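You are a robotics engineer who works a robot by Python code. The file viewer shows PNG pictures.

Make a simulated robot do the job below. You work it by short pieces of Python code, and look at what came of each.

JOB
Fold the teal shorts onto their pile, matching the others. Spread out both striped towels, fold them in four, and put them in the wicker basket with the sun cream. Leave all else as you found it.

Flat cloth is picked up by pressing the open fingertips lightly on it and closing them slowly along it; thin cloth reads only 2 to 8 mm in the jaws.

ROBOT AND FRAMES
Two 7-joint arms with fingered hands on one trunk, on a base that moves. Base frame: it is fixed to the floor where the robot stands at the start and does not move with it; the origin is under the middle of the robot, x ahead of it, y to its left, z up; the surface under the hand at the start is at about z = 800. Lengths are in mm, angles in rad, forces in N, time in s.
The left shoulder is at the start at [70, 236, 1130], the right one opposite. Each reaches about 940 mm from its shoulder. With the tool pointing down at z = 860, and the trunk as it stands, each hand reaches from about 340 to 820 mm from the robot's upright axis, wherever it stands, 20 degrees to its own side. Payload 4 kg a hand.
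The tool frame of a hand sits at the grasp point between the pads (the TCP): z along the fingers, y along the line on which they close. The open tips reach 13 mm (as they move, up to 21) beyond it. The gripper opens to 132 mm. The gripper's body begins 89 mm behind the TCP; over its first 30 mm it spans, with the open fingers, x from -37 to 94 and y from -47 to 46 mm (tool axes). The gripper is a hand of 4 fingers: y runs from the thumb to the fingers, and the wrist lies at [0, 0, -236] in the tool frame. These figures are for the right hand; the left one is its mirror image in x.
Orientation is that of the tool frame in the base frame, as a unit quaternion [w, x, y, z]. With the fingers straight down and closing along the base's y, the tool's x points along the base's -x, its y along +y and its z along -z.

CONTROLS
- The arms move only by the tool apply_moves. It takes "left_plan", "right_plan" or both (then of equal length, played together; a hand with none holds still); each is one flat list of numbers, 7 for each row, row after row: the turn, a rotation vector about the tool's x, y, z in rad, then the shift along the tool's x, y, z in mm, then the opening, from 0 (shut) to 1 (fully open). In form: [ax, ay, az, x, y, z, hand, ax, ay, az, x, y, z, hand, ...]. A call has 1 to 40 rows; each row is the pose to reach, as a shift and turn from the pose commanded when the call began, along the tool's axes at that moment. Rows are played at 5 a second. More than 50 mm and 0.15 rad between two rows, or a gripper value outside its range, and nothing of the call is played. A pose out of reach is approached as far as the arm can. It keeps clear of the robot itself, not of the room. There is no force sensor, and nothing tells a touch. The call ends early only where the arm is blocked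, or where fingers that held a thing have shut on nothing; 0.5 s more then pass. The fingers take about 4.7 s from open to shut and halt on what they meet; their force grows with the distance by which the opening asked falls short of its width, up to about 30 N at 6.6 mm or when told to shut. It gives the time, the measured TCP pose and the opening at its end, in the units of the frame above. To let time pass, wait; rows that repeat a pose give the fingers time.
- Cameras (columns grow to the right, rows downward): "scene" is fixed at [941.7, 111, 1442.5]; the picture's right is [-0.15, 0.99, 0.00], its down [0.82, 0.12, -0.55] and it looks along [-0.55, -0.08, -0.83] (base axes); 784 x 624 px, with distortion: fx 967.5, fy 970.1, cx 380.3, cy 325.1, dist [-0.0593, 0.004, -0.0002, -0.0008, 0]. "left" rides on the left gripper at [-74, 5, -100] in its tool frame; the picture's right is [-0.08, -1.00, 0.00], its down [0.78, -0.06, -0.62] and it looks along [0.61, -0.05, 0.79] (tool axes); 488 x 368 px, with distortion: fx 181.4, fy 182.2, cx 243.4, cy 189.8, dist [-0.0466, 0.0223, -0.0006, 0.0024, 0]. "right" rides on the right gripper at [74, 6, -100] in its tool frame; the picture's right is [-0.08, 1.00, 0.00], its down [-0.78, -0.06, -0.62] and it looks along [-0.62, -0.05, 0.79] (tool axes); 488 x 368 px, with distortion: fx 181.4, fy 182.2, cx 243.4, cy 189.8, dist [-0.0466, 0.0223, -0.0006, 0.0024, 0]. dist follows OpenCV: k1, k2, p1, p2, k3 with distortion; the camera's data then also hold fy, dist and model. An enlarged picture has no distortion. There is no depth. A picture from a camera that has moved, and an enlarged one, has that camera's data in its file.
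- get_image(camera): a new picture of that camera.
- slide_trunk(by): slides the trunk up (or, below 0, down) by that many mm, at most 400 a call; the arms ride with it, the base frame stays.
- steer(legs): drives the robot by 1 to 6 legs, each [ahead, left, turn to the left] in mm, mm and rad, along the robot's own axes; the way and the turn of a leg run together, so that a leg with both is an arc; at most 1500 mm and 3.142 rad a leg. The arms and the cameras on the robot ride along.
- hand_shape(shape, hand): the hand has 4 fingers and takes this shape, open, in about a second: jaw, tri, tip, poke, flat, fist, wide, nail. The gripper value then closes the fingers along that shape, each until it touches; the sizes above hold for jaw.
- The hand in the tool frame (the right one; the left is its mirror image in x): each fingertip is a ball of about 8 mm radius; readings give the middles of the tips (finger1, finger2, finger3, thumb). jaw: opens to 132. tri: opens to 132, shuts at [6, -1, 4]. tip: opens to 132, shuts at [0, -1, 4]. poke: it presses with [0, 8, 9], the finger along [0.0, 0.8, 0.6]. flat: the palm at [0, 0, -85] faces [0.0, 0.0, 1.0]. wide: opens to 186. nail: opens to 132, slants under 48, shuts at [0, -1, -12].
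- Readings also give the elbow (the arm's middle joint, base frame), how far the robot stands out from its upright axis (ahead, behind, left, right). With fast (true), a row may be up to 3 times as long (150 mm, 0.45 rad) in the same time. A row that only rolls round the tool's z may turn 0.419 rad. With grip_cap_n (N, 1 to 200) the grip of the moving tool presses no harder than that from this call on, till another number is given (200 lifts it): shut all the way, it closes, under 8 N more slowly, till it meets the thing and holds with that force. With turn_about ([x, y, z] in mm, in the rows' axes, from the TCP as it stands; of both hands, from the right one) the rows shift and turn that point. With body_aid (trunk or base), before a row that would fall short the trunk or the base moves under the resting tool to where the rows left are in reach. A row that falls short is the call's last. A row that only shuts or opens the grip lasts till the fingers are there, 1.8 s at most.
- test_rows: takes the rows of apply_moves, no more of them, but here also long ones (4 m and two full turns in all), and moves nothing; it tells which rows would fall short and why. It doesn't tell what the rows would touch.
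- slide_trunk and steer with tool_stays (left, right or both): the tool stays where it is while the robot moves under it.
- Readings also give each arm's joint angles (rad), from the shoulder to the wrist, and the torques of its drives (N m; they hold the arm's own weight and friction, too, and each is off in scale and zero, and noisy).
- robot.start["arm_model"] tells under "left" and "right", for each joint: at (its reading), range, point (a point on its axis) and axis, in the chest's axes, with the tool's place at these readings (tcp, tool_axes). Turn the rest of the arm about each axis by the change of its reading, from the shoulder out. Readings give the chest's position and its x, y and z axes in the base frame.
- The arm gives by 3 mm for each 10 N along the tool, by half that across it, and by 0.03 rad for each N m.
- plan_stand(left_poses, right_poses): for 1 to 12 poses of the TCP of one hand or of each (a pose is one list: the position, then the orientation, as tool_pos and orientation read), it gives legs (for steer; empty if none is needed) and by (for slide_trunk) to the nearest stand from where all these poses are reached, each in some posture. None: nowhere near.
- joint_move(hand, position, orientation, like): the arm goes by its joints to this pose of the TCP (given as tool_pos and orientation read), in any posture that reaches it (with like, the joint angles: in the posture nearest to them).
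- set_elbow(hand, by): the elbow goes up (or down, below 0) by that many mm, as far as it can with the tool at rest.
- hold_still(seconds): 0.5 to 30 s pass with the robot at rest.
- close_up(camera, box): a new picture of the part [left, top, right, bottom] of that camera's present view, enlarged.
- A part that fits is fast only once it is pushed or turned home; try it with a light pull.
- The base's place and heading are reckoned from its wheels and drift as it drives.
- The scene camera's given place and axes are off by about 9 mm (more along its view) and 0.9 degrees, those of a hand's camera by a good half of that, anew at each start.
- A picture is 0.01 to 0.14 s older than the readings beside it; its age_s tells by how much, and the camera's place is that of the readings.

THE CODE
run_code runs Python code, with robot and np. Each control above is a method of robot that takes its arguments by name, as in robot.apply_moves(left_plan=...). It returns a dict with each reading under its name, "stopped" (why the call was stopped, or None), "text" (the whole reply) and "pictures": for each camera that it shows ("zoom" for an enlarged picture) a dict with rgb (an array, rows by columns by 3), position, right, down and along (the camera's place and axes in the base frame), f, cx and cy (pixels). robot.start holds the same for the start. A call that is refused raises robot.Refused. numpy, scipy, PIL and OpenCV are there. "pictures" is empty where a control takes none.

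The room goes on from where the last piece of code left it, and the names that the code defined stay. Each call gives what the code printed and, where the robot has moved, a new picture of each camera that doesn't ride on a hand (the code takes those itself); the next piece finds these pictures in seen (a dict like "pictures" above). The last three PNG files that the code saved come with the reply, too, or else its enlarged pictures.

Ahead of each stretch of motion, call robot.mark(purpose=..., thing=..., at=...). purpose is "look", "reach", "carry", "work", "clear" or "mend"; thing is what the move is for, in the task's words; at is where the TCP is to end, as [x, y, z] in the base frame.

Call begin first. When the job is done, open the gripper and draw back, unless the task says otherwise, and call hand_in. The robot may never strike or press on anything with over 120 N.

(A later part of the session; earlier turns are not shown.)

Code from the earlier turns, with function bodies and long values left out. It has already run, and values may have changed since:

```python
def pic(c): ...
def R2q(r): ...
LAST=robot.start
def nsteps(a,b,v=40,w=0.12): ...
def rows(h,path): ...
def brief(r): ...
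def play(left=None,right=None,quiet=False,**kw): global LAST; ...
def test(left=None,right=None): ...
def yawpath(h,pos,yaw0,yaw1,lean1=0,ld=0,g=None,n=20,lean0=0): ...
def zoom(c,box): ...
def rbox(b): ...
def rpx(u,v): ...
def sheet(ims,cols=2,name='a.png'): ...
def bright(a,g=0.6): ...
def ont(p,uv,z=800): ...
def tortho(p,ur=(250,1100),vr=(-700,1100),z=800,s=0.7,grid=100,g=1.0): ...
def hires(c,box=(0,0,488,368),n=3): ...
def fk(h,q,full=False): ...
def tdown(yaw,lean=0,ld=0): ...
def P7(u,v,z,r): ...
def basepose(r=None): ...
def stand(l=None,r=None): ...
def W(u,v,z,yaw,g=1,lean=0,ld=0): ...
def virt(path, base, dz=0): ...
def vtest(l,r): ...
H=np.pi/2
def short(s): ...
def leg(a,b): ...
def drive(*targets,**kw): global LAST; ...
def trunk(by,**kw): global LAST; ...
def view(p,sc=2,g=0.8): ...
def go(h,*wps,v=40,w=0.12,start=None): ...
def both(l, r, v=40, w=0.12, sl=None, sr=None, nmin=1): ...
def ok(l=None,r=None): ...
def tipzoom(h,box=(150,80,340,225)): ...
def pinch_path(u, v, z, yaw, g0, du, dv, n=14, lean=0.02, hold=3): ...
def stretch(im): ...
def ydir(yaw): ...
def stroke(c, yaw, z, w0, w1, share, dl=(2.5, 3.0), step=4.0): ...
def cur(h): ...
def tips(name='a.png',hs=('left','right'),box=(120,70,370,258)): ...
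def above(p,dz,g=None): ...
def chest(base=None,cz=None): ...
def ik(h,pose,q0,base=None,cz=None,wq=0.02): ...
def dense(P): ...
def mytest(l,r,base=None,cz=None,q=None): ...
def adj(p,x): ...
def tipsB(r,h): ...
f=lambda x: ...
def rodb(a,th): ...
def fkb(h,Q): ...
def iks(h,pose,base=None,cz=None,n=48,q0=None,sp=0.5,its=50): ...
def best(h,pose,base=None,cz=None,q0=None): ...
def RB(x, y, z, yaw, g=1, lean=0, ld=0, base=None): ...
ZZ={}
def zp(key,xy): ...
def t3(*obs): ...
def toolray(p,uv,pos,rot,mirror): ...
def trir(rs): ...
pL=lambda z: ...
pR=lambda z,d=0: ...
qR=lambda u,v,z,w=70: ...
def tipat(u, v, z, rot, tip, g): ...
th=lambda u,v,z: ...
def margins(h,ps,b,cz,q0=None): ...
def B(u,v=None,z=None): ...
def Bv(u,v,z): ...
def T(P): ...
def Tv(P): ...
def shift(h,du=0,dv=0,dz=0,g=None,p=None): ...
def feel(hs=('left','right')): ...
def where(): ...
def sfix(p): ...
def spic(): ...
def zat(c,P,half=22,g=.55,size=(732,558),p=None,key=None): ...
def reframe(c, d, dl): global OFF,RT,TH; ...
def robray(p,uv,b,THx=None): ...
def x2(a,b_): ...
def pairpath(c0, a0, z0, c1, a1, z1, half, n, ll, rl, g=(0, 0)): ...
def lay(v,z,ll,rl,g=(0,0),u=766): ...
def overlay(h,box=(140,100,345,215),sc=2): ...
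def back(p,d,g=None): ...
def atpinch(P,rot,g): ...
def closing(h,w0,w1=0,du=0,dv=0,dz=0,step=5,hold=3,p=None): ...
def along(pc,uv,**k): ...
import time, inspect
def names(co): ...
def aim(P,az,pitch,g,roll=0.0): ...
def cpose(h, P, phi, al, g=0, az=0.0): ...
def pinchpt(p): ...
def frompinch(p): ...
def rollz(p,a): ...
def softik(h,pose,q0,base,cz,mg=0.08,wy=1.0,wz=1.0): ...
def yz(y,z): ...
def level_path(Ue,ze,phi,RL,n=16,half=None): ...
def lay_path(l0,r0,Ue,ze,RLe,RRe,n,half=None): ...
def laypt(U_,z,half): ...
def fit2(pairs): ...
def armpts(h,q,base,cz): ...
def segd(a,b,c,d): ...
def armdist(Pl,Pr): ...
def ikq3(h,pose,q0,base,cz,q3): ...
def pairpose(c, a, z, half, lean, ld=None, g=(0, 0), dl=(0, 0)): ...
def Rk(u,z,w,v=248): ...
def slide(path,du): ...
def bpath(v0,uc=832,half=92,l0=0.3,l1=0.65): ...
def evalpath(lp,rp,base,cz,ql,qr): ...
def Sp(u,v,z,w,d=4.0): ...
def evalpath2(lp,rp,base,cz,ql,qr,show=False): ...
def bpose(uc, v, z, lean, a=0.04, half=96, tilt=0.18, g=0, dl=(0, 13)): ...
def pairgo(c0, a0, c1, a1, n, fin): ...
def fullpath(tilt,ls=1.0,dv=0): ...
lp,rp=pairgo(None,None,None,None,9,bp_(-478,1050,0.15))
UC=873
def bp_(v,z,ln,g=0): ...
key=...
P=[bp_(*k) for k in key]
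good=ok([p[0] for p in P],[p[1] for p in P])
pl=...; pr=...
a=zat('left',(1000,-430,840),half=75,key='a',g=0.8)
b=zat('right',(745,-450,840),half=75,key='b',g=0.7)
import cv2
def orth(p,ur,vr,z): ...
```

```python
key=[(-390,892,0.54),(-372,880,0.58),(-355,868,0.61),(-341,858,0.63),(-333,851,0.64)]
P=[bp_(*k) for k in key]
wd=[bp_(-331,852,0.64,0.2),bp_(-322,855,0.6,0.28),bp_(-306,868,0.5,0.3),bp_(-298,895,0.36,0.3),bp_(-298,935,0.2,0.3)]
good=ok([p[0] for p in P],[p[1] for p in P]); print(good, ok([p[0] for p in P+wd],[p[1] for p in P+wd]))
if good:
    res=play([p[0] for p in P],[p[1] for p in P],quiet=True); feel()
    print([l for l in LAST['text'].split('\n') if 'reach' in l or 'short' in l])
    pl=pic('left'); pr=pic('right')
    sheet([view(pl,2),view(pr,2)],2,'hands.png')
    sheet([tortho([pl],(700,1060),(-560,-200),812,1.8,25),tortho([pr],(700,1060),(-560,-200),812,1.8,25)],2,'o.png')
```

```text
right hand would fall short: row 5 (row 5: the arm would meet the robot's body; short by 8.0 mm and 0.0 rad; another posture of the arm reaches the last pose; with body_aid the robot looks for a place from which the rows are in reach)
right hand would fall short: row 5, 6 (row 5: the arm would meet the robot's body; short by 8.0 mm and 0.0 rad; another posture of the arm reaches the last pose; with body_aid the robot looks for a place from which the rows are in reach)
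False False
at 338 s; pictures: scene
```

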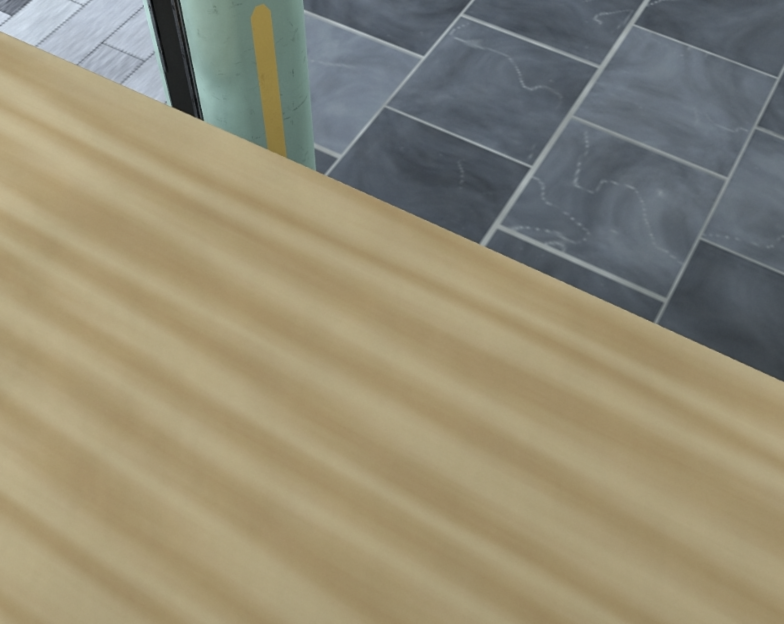

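```python
def bq(v,z,ll,lr,g=0): return bp_(v,z,ll,g)[0], bp_(v,z,lr,g)[1]
key=[(-390,892,0.55,0.52),(-372,880,0.6,0.54),(-355,868,0.65,0.55),(-341,858,0.7,0.55),(-333,851,0.72,0.55)]
P=[bq(*k) for k in key]
wd=[bq(-331,852,0.72,0.55,0.2),bq(-322,855,0.68,0.5,0.28),bq(-306,868,0.56,0.42,0.3),bq(-298,895,0.4,0.3,0.3),bq(-298,935,0.2,0.15,0.3)]
good=ok([p[0] for p in P+wd],[p[1] for p in P+wd]); print(good)
if good:
    res=play([p[0] for p in P],[p[1] for p in P],quiet=True); feel()
    print([l for l in LAST['text'].split('\n') if 'reach' in l or 'short' in l])
    pl=pic('left'); pr=pic('right')
    sheet([view(pl,2),view(pr,2)],2,'hands.png')
    sheet([tortho([pl],(700,1060),(-560,-200),812,1.8,25),tortho([pr],(700,1060),(-560,-200),812,1.8,25)],2,'o.png')
```

```text
True
  left at [ 960.8 -324.2  851. ] err [-0.4  3.3 -1. ] w 7.5 tips z [3.2 5.  3.  1.6] y [ 6.7 14.3  7.5 -9.2] tq56 [1.48, -0.19]
  right at [ 769.  -341.8  851. ] err [-0.4 -0.4 -1.1] w 9.9 tips z [2.2 4.9 2.7 2. ] y [  8.3  14.2   8.1 -11. ] tq56 [-0.85, -0.39]
[]
at 340 s; pictures: scene, hands.png, o.png
```

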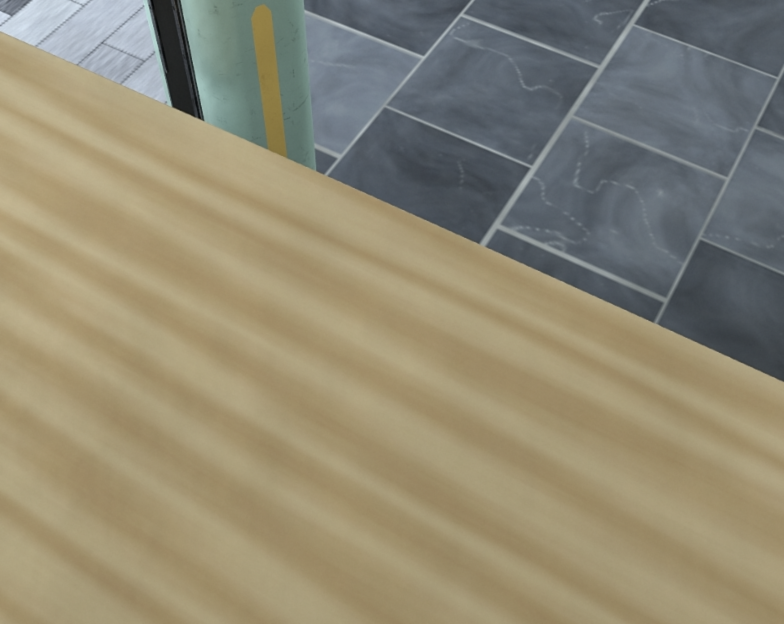

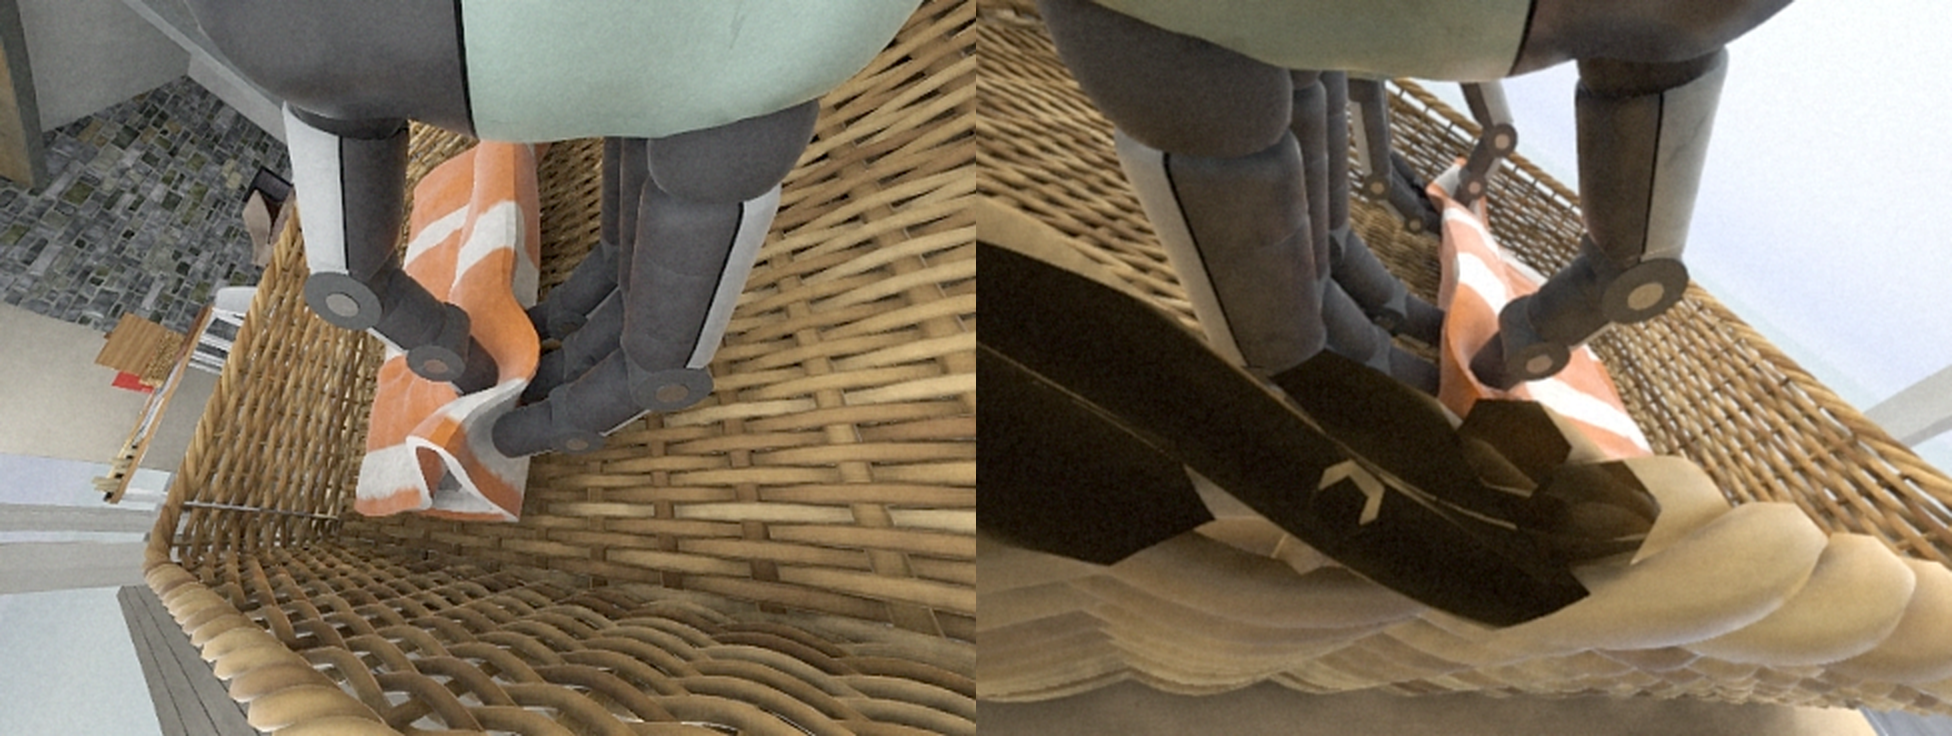

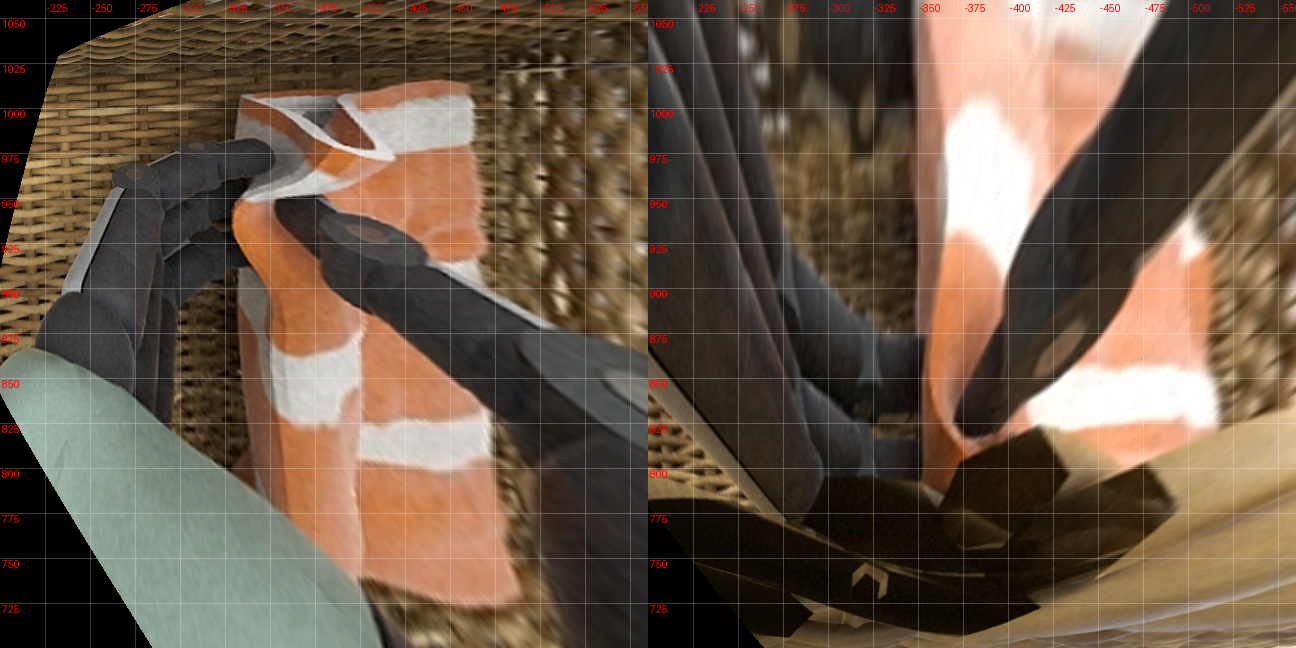

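```python
wd=[bq(-332,852,0.72,0.54,0.15),bq(-329,853,0.68,0.51,0.24),bq(-318,852,0.6,0.45,0.29),bq(-302,850,0.5,0.37,0.3),bq(-286,850,0.42,0.28,0.3),bq(-273,856,0.34,0.2,0.3),bq(-268,880,0.25,0.12,0.33),bq(-270,920,0.15,0.05,0.38),bq(-285,960,0.1,0.0,0.43)]
for p in wd: print(np.round(T(p[1][0]+p[1][1].apply([74,6,-100]))),end=' ')
print(np.round(T(pr['position'])))
good=ok([p[0] for p in wd],[p[1] for p in wd]); print(good,np.round(mytest([p[0] for p in wd],[p[1] for p in wd])[0],1))
if good:
    robot.mark(purpose="clear", thing="orange striped towel: let go in the basket", at=list(wd[-1][0][0]))
    res=play([p[0] for p in wd],[p[1] for p in wd],quiet=True); feel(); time.sleep(1)
    print([l for l in LAST['text'].split('\n') if 'reach' in l or 'short' in l])
    pl=pic('left'); pr=pic('right')
    sheet([view(pl,2),view(pr,2)],2,'hands.png')
    sheet([tortho([pl],(680,1060),(-580,-200),820,1.8,25),tortho([pr],(680,1060),(-580,-200),820,1.8,25)],2,'o.png')
```

```text
[ 672. -299.  918.] [ 672. -298.  920.] [ 671. -291.  922.] [ 671. -281.  923.] [ 670. -272.  926.] [ 670. -265.  934.] [ 670. -266.  959.] [ 670. -274. 1000.] [ 671. -293. 1040.] [ 671. -300.  916.]
True [  0.   0. 187. 428.]
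  left at [ 958.2 -276.2  960. ] err [-0.8  2.4 -1.4] w 55.8 tips z [5.2 5.2 4.  3.3] y [ 35.7  36.5  35.9 -36.8] tq56 [0.43, -0.32]
  right at [ 766.4 -293.8  960. ] err [-2.  -1.3 -1.3] w 55.4 tips z [4.8 4.9 5.2 3.5] y [ 36.8  36.   36.2 -37.8] tq56 [0.3, -0.22]
[]
at 343 s; pictures: scene, hands.png, o.png
```

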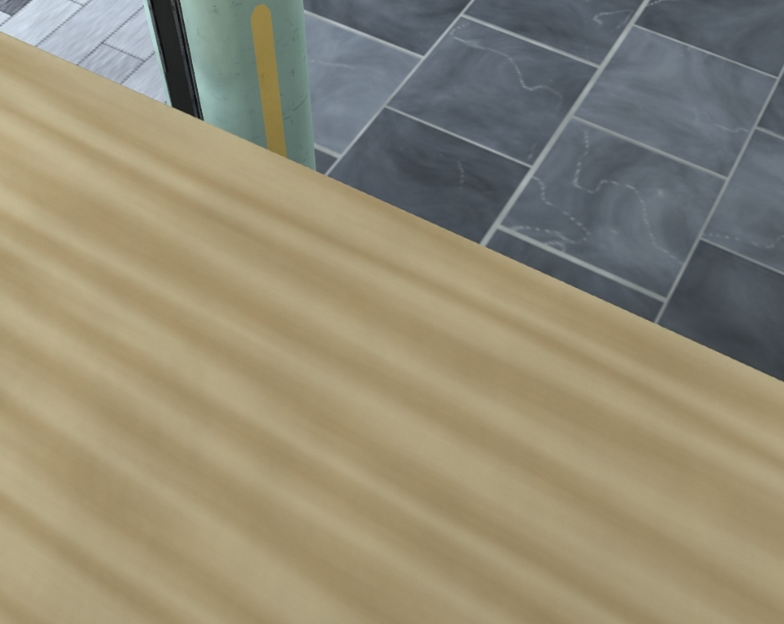

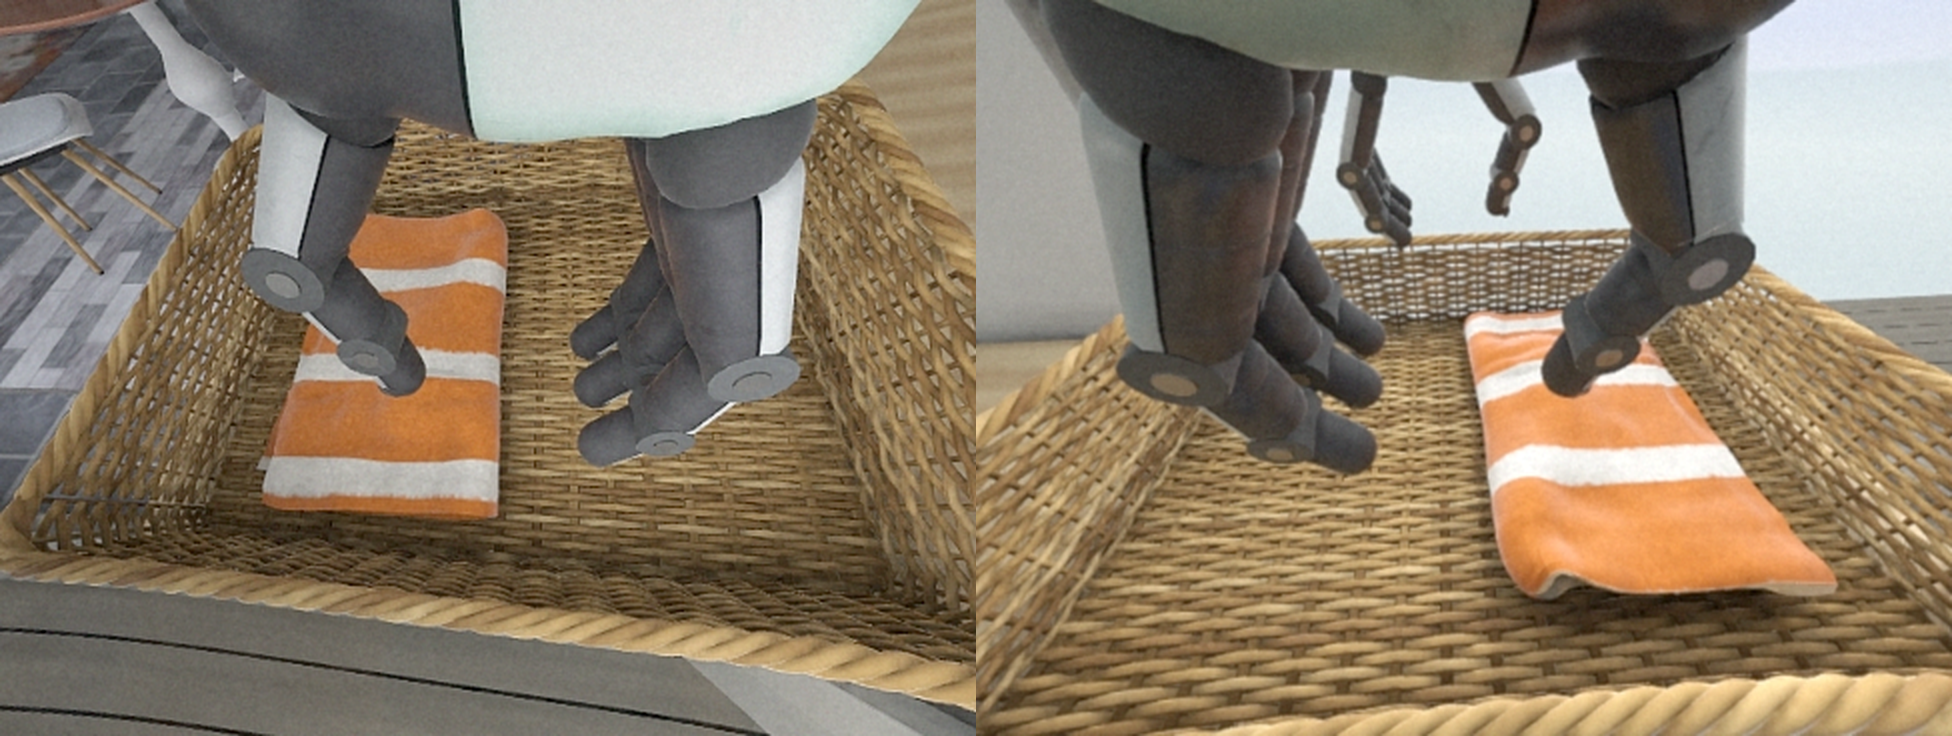

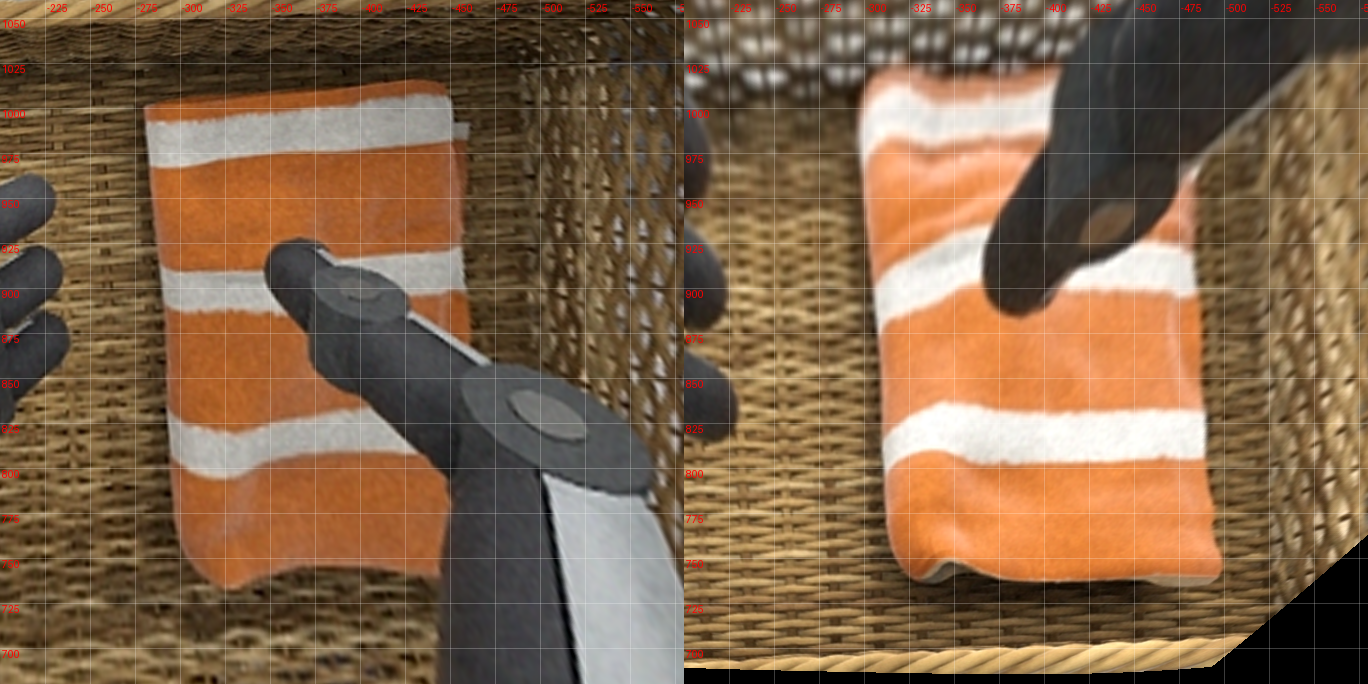

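```python
robot.mark(purpose="reach", thing="blue striped towel", at=list(B(540,-280,1030)))
lp,rp=both([RB(545,130,1035,H,0.9)],[RB(545,-170,1035,H,0.9)],v=30,w=0.12)
good=ok(lp,rp); print(len(lp),good,np.round(mytest(lp,rp)[0],1))
if good:
    res=play(lp,rp,quiet=True)
    print([l for l in LAST['text'].split('\n') if 'reach' in l or 'short' in l])
    drive((100,-230,-0.25),(-10,-370,0.03)); where()
    pl=pic('left'); pr=pic('right')
    sheet([view(pl,2),view(pr,2)],2,'hands.png')
    sheet([tortho([pl],(380,720),(-640,-200),820,2,25),tortho([pr],(380,720),(-640,-200),820,2,25)],2,'o.png')
```

```text
9 True [  0.   0. 189. 459.]
[]
base [ -14.765 -370.773    0.025] stopped None
left [ 525.4 -221.7 1034.5] w 120.2 z axis [ 0.  0. -1.] y axis [-1.   -0.03 -0.  ]
right [ 536.4 -525.2 1033.5] w 119.7 z axis [-0.  0. -1.] y axis [-1.   -0.03  0.  ]
at 349 s; pictures: scene, hands.png, o.png
```

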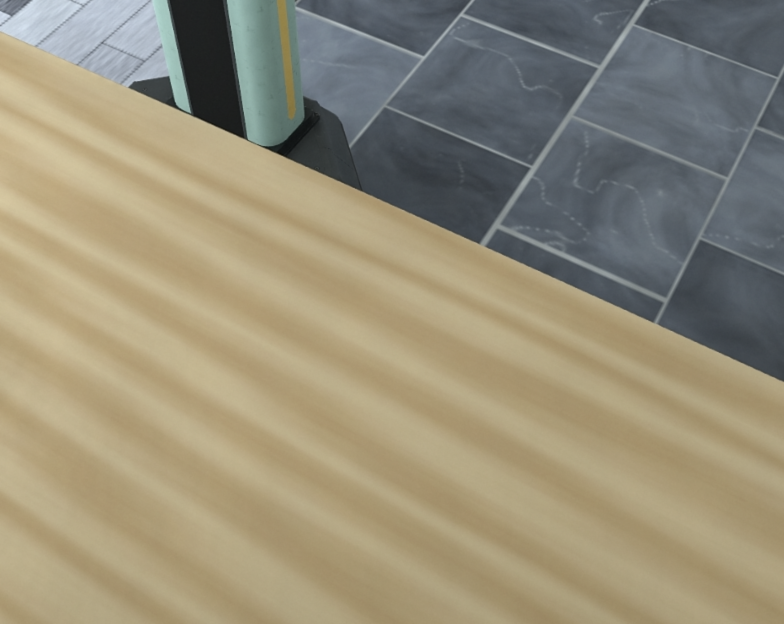

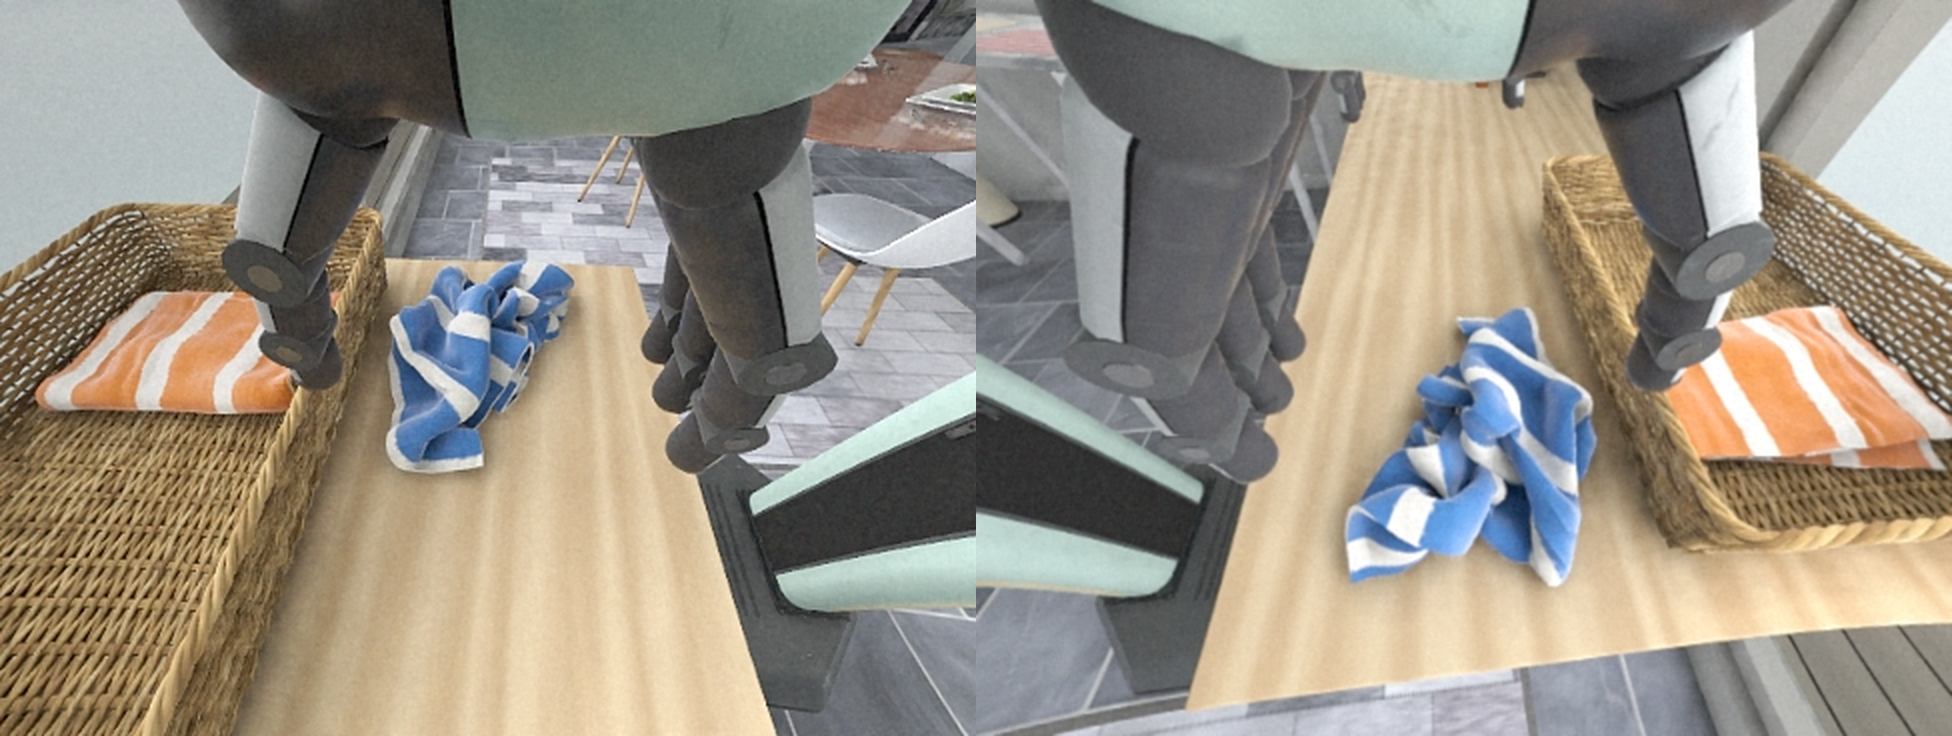

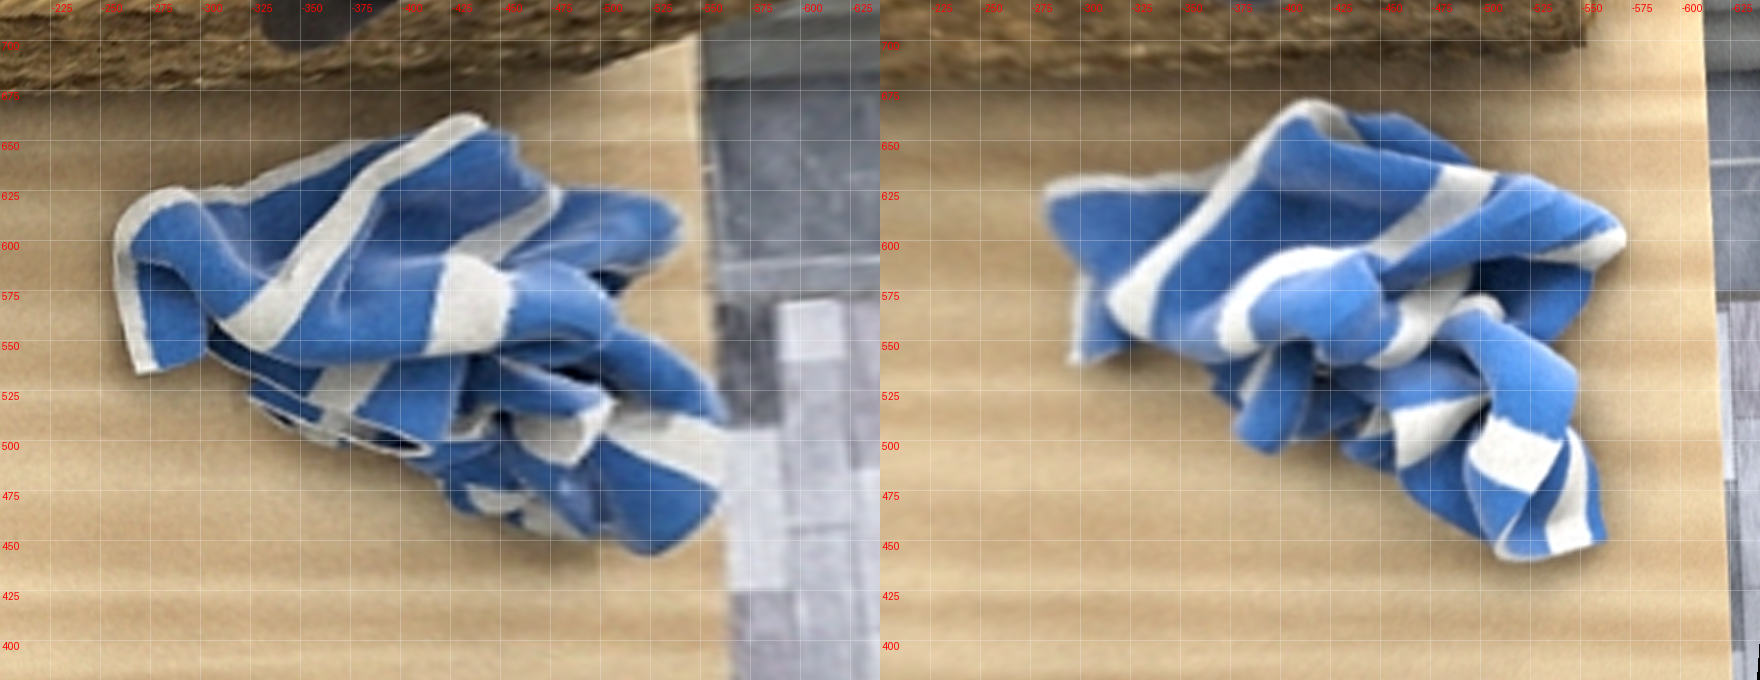

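```python
a=zat('left',(555,-290,815),half=22,key='a',g=0.8); b=zat('left',(500,-400,815),half=22,key='b',g=0.8)
c=zat('right',(470,-540,815),half=22,key='c',g=0.8); d=zat('right',(490,-430,815),half=24,key='d',g=0.8)
sheet([a,b,c,d],2,'z.png')
```

```text
at 349 s; pictures: z.png
```

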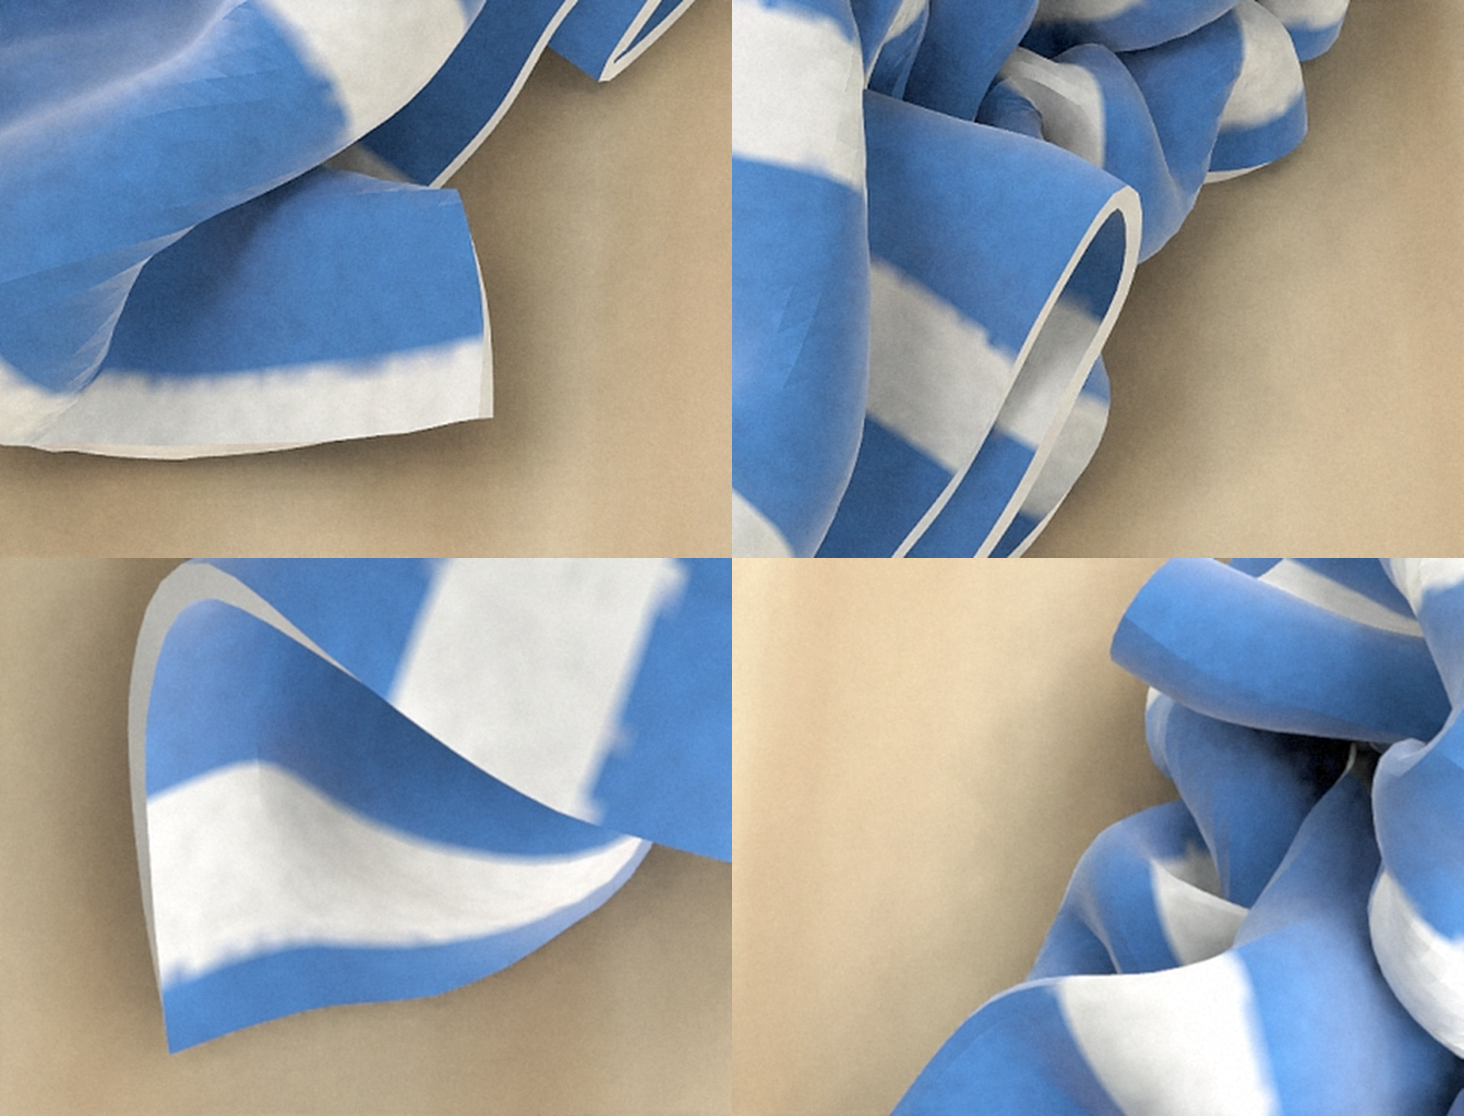

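```python
e=zat('right',(555,-290,815),half=14,key='e',g=0.8); f_=zat('left',(470,-535,825),half=14,key='f',g=0.8)
g_=zat('right',(470,-535,825),half=30,key='g',g=0.8); h_=zat('left',(570,-285,815),half=30,key='h',g=0.8)
sheet([e,f_,g_,h_],2,'z.png')
```

```text
at 349 s; pictures: z.png
```

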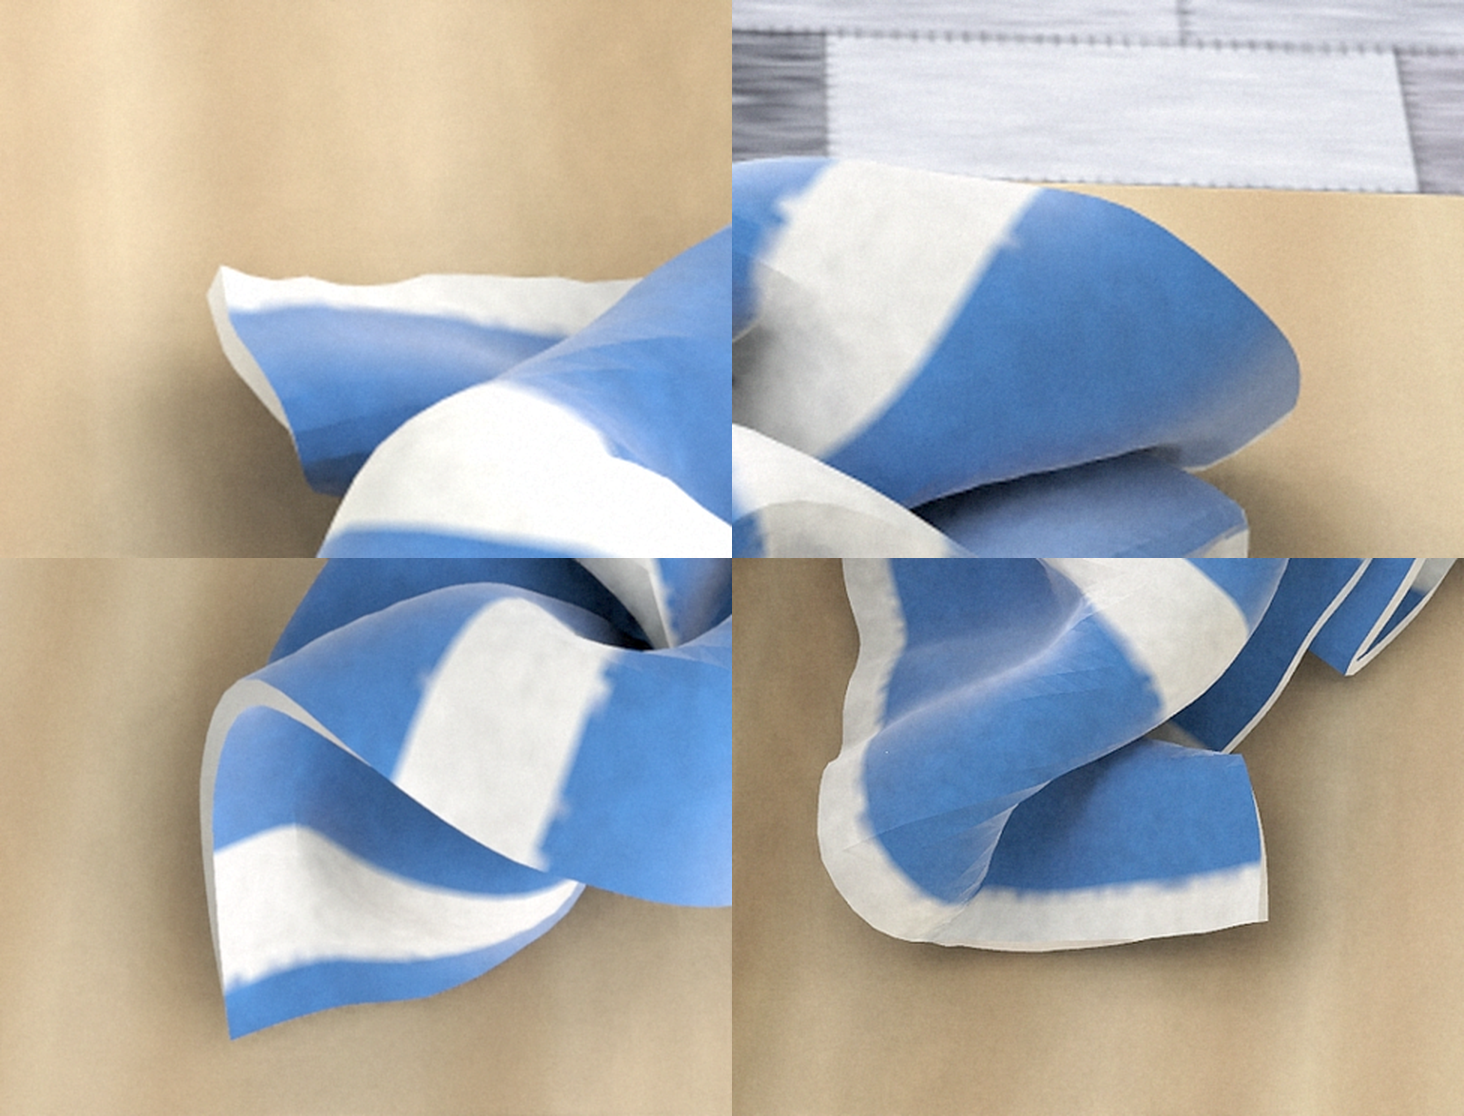

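```python
print('A',t3(('e',(221,266)),('a',(480,418))))
print('hem/blue on edge',t3(('e',(231,310)),('a',(481,336))))
print('fold',t3(('e',(296,450)),('a',(458,192))))
print('hem 30',t3(('e',(430,275)),('a',(300,443))))
print('stripe tip',t3(('e',(500,383)),('a',(352,135))))
print('D loop top',t3(('g',(240,680-558)),('f',(1298-732,380))))
print('D stripe5 edge',t3(('g',(392,782-558)),('f',(1045-732,188))))
print('D on table',np.round(along(*zp('g',(231,1040-558)),z=800)),np.round(along(*zp('g',(231,1040-558)),z=820)))
print('table end L/R', np.round(ont(pl,rpx(520,263),800)), np.round(ont(pr,rpx(1400-976,683),800)),'corner',np.round(ont(pl,rpx(633,268),800)),np.round(ont(pr,rpx(1187-976,710),800)), t3((pl,rpx(633,268)),(pr,rpx(1187-976,710))))
```

```text
A (array([ 537. , -274.9,  802.6]), array([0.7, 0.7]))
hem/blue on edge (array([ 538. , -286.1,  806.2]), array([0.6, 0.6]))
fold (array([ 544.7, -309.5,  805.9]), array([0.9, 0.9]))
hem 30 (array([ 564.1, -270.9,  795.5]), array([0.7, 0.7]))
stripe tip (array([ 564.9, -311.5,  818.2]), array([4.7, 4.7]))
D loop top (array([ 445.8, -510.3,  830.9]), array([0.5, 0.5]))
D stripe5 edge (array([ 478. , -531.1,  842.6]), array([1.1, 1.1]))
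D on table [ 444. -561.  800.] [ 450. -564.  820.]
table end L/R [[ 514. -582.  800.]] [[ 487. -623.  800.]] corner [[ 349. -590.  800.]] [[ 346. -628.  800.]] (array([ 331.4, -631. ,  769.6]), array([2.1, 2.1]))
at 349 s; pictures: none, as the robot has not moved
```

```python
ZZ['a0']=ZZ['a']; ZZ['h0']=ZZ['h']
robot.mark(purpose="reach", thing="blue striped towel, first corner", at=list(B(550,-290,820)))
hv=W(546,-238,868,np.pi,34/132,0.62,-H)
lp=go('left',hv,v=30,w=0.13)
print(len(lp),margins('left',[hv,W(550,-292,822,np.pi,0,0.65,-H)],basepose(),1344)); good=ok(lp,None)
if good:
    res=play(lp,None,quiet=True); where()
    pl=pic('left')
    a=zat('left',(550,-280,815),half=45,key='a',g=0.8); e=zat('right',(550,-265,830),half=14,key='e',g=0.8)
    sheet([a,e],2,'z.png'); view(pl,2).save('hands.png')
```

```text
13 [0.74, 0.79]
left [ 546.3 -236.3  867.6] w 34.9 z axis [-0.   -0.58 -0.81] y axis [ 0.   -0.81  0.58]
right [ 536.7 -523.6 1033.8] w 119.7 z axis [-0. -0. -1.] y axis [-1.   -0.03  0.  ]
at 352 s; pictures: scene, z.png, hands.png
```

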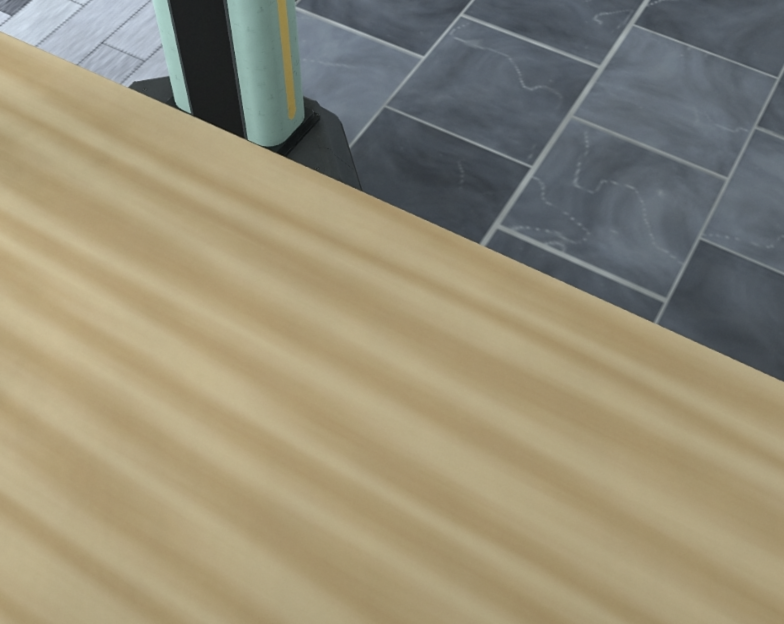

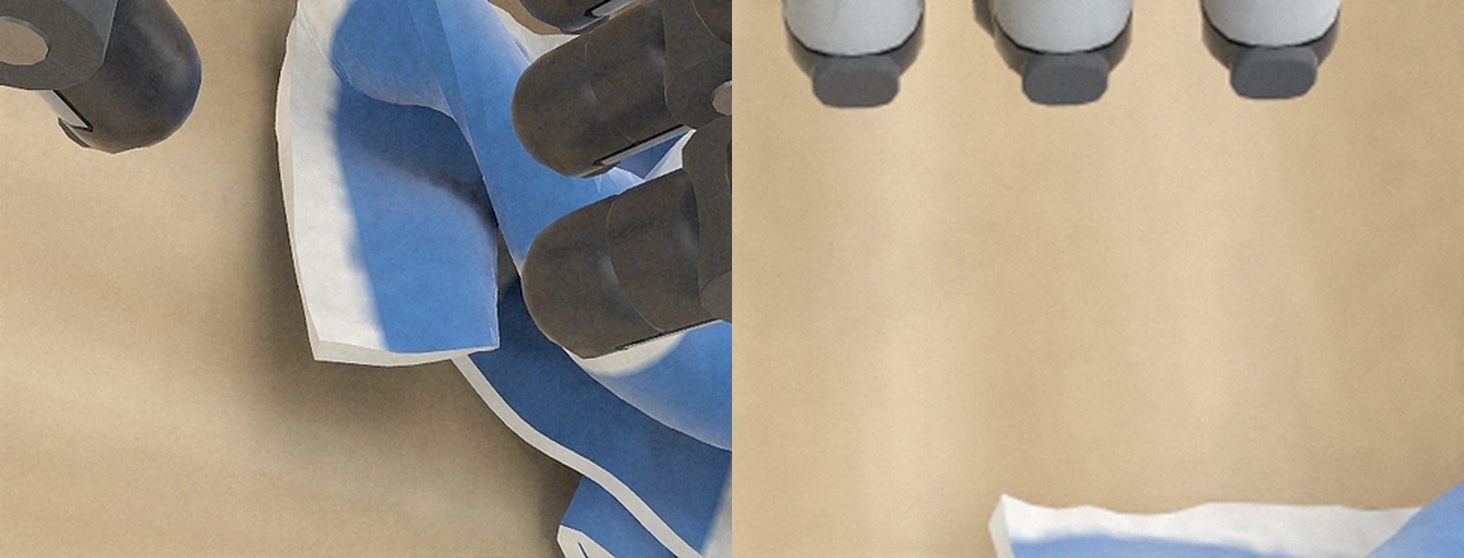

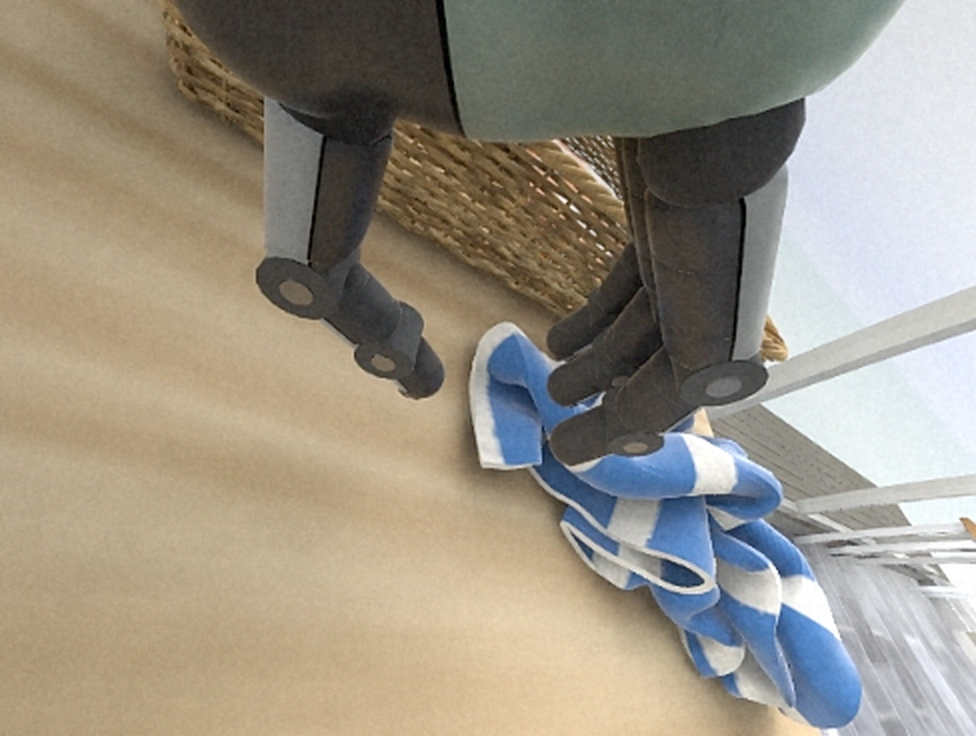

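```python
print('A',t3(('a0',(480,418)),('a',(321,341))))
print('edge',t3(('a0',(481,336)),('a',(386,347))))
print('fold',t3(('a0',(458,192)),('a',(497,345))))
print('under edge',t3(('a0',(435,186)),('a',(458,360))))
tl=np.array([T(p) for p in tipsB(LAST,'left')]); print(np.round(tl,1))
for xy in ((857-732,50),(1065-732,50),(1273-732,45)):
    print(np.round(along(*zp('e',xy),z=tl[1][2]),1))
for z in (805,812,820): print(z,np.round(along(*zp('e',(1004-732,496)),z=z),1),np.round(along(*zp('a',(321,341)),z=z),1),np.round(along(*zp('a0',(480,418)),z=z),1))
print(np.round(T(pl['position'])))
```

```text
A (array([ 534.8, -269.3,  819.5]), array([0.9, 0.9]))
edge (array([ 536.2, -280. ,  821.8]), array([0.5, 0.5]))
fold (array([ 542.1, -301.1,  823.5]), array([0.3, 0.3]))
under edge (array([ 548.1, -312. ,  801.6]), array([0.2, 0.2]))
[[ 523.  -261.   879.6]
 [ 546.6 -261.2  877.9]
 [ 569.9 -261.1  877.3]
 [ 546.5 -216.   848.1]]
[ 522.7 -279.2  877.9]
[ 545.7 -280.3  877.9]
[ 568.7 -280.7  877.9]
805 [ 537.6 -277.4  805. ] [ 541.3 -279.5  805. ] [ 536.2 -274.   805. ]
812 [ 537.5 -284.2  812. ] [ 538. -275.  812.] [ 535.8 -271.3  812. ]
820 [ 537.4 -292.   820. ] [ 534.3 -269.8  820. ] [ 535.3 -268.3  820. ]
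[ 472. -184.  953.]
at 352 s; pictures: none, as the robot has not moved
```

```python
rotA=W(0,0,0,np.pi,0,0.7,-H)[1]
def thumbat(u,v,z,w,rot=rotA): 
    return (B(u,v,z)-rot.apply([0,-(w/2+10),4]),rot,w/132)
lp=[thumbat(548,-232,830,35),thumbat(549,-246,814,35),thumbat(549,-258,808,35),thumbat(549,-270,807,35),thumbat(549,-281,807,35),thumbat(549,-281,807,35)]
good=ok(lp,None); print(good,[np.round(T(p[0])) for p in lp])
if good:
    res=play(lp,None,quiet=True); feel()
    a=zat('left',(549,-288,820),half=55,key='a',g=0.8); e=zat('right',(550,-285,825),half=16,key='e',g=0.8)
    sheet([a,e],2,'z.png')
```

```text
True [array([ 548., -250.,  851.]), array([ 549., -264.,  835.]), array([ 549., -276.,  829.]), array([ 549., -288.,  828.]), array([ 549., -299.,  828.]), array([ 549., -299.,  828.])]
  left at [ 549.  -299.5  827.8] err [ 0.1  0.3 -0.4] w 34.9 tips z [5.3 6.1 5.8 2.9] y [ 26.1  24.9  25.5 -26.8] tq56 [0.68, 0.58]
  right at [ 536.4 -525.2 1033.5] err [0.2 1.1 0.1] w 119.7 tips z [5.8 5.3 5.8 4.1] y [ 66.7  67.5  66.9 -70.3] tq56 [-0.02, 0.08]
at 355 s; pictures: scene, z.png
```

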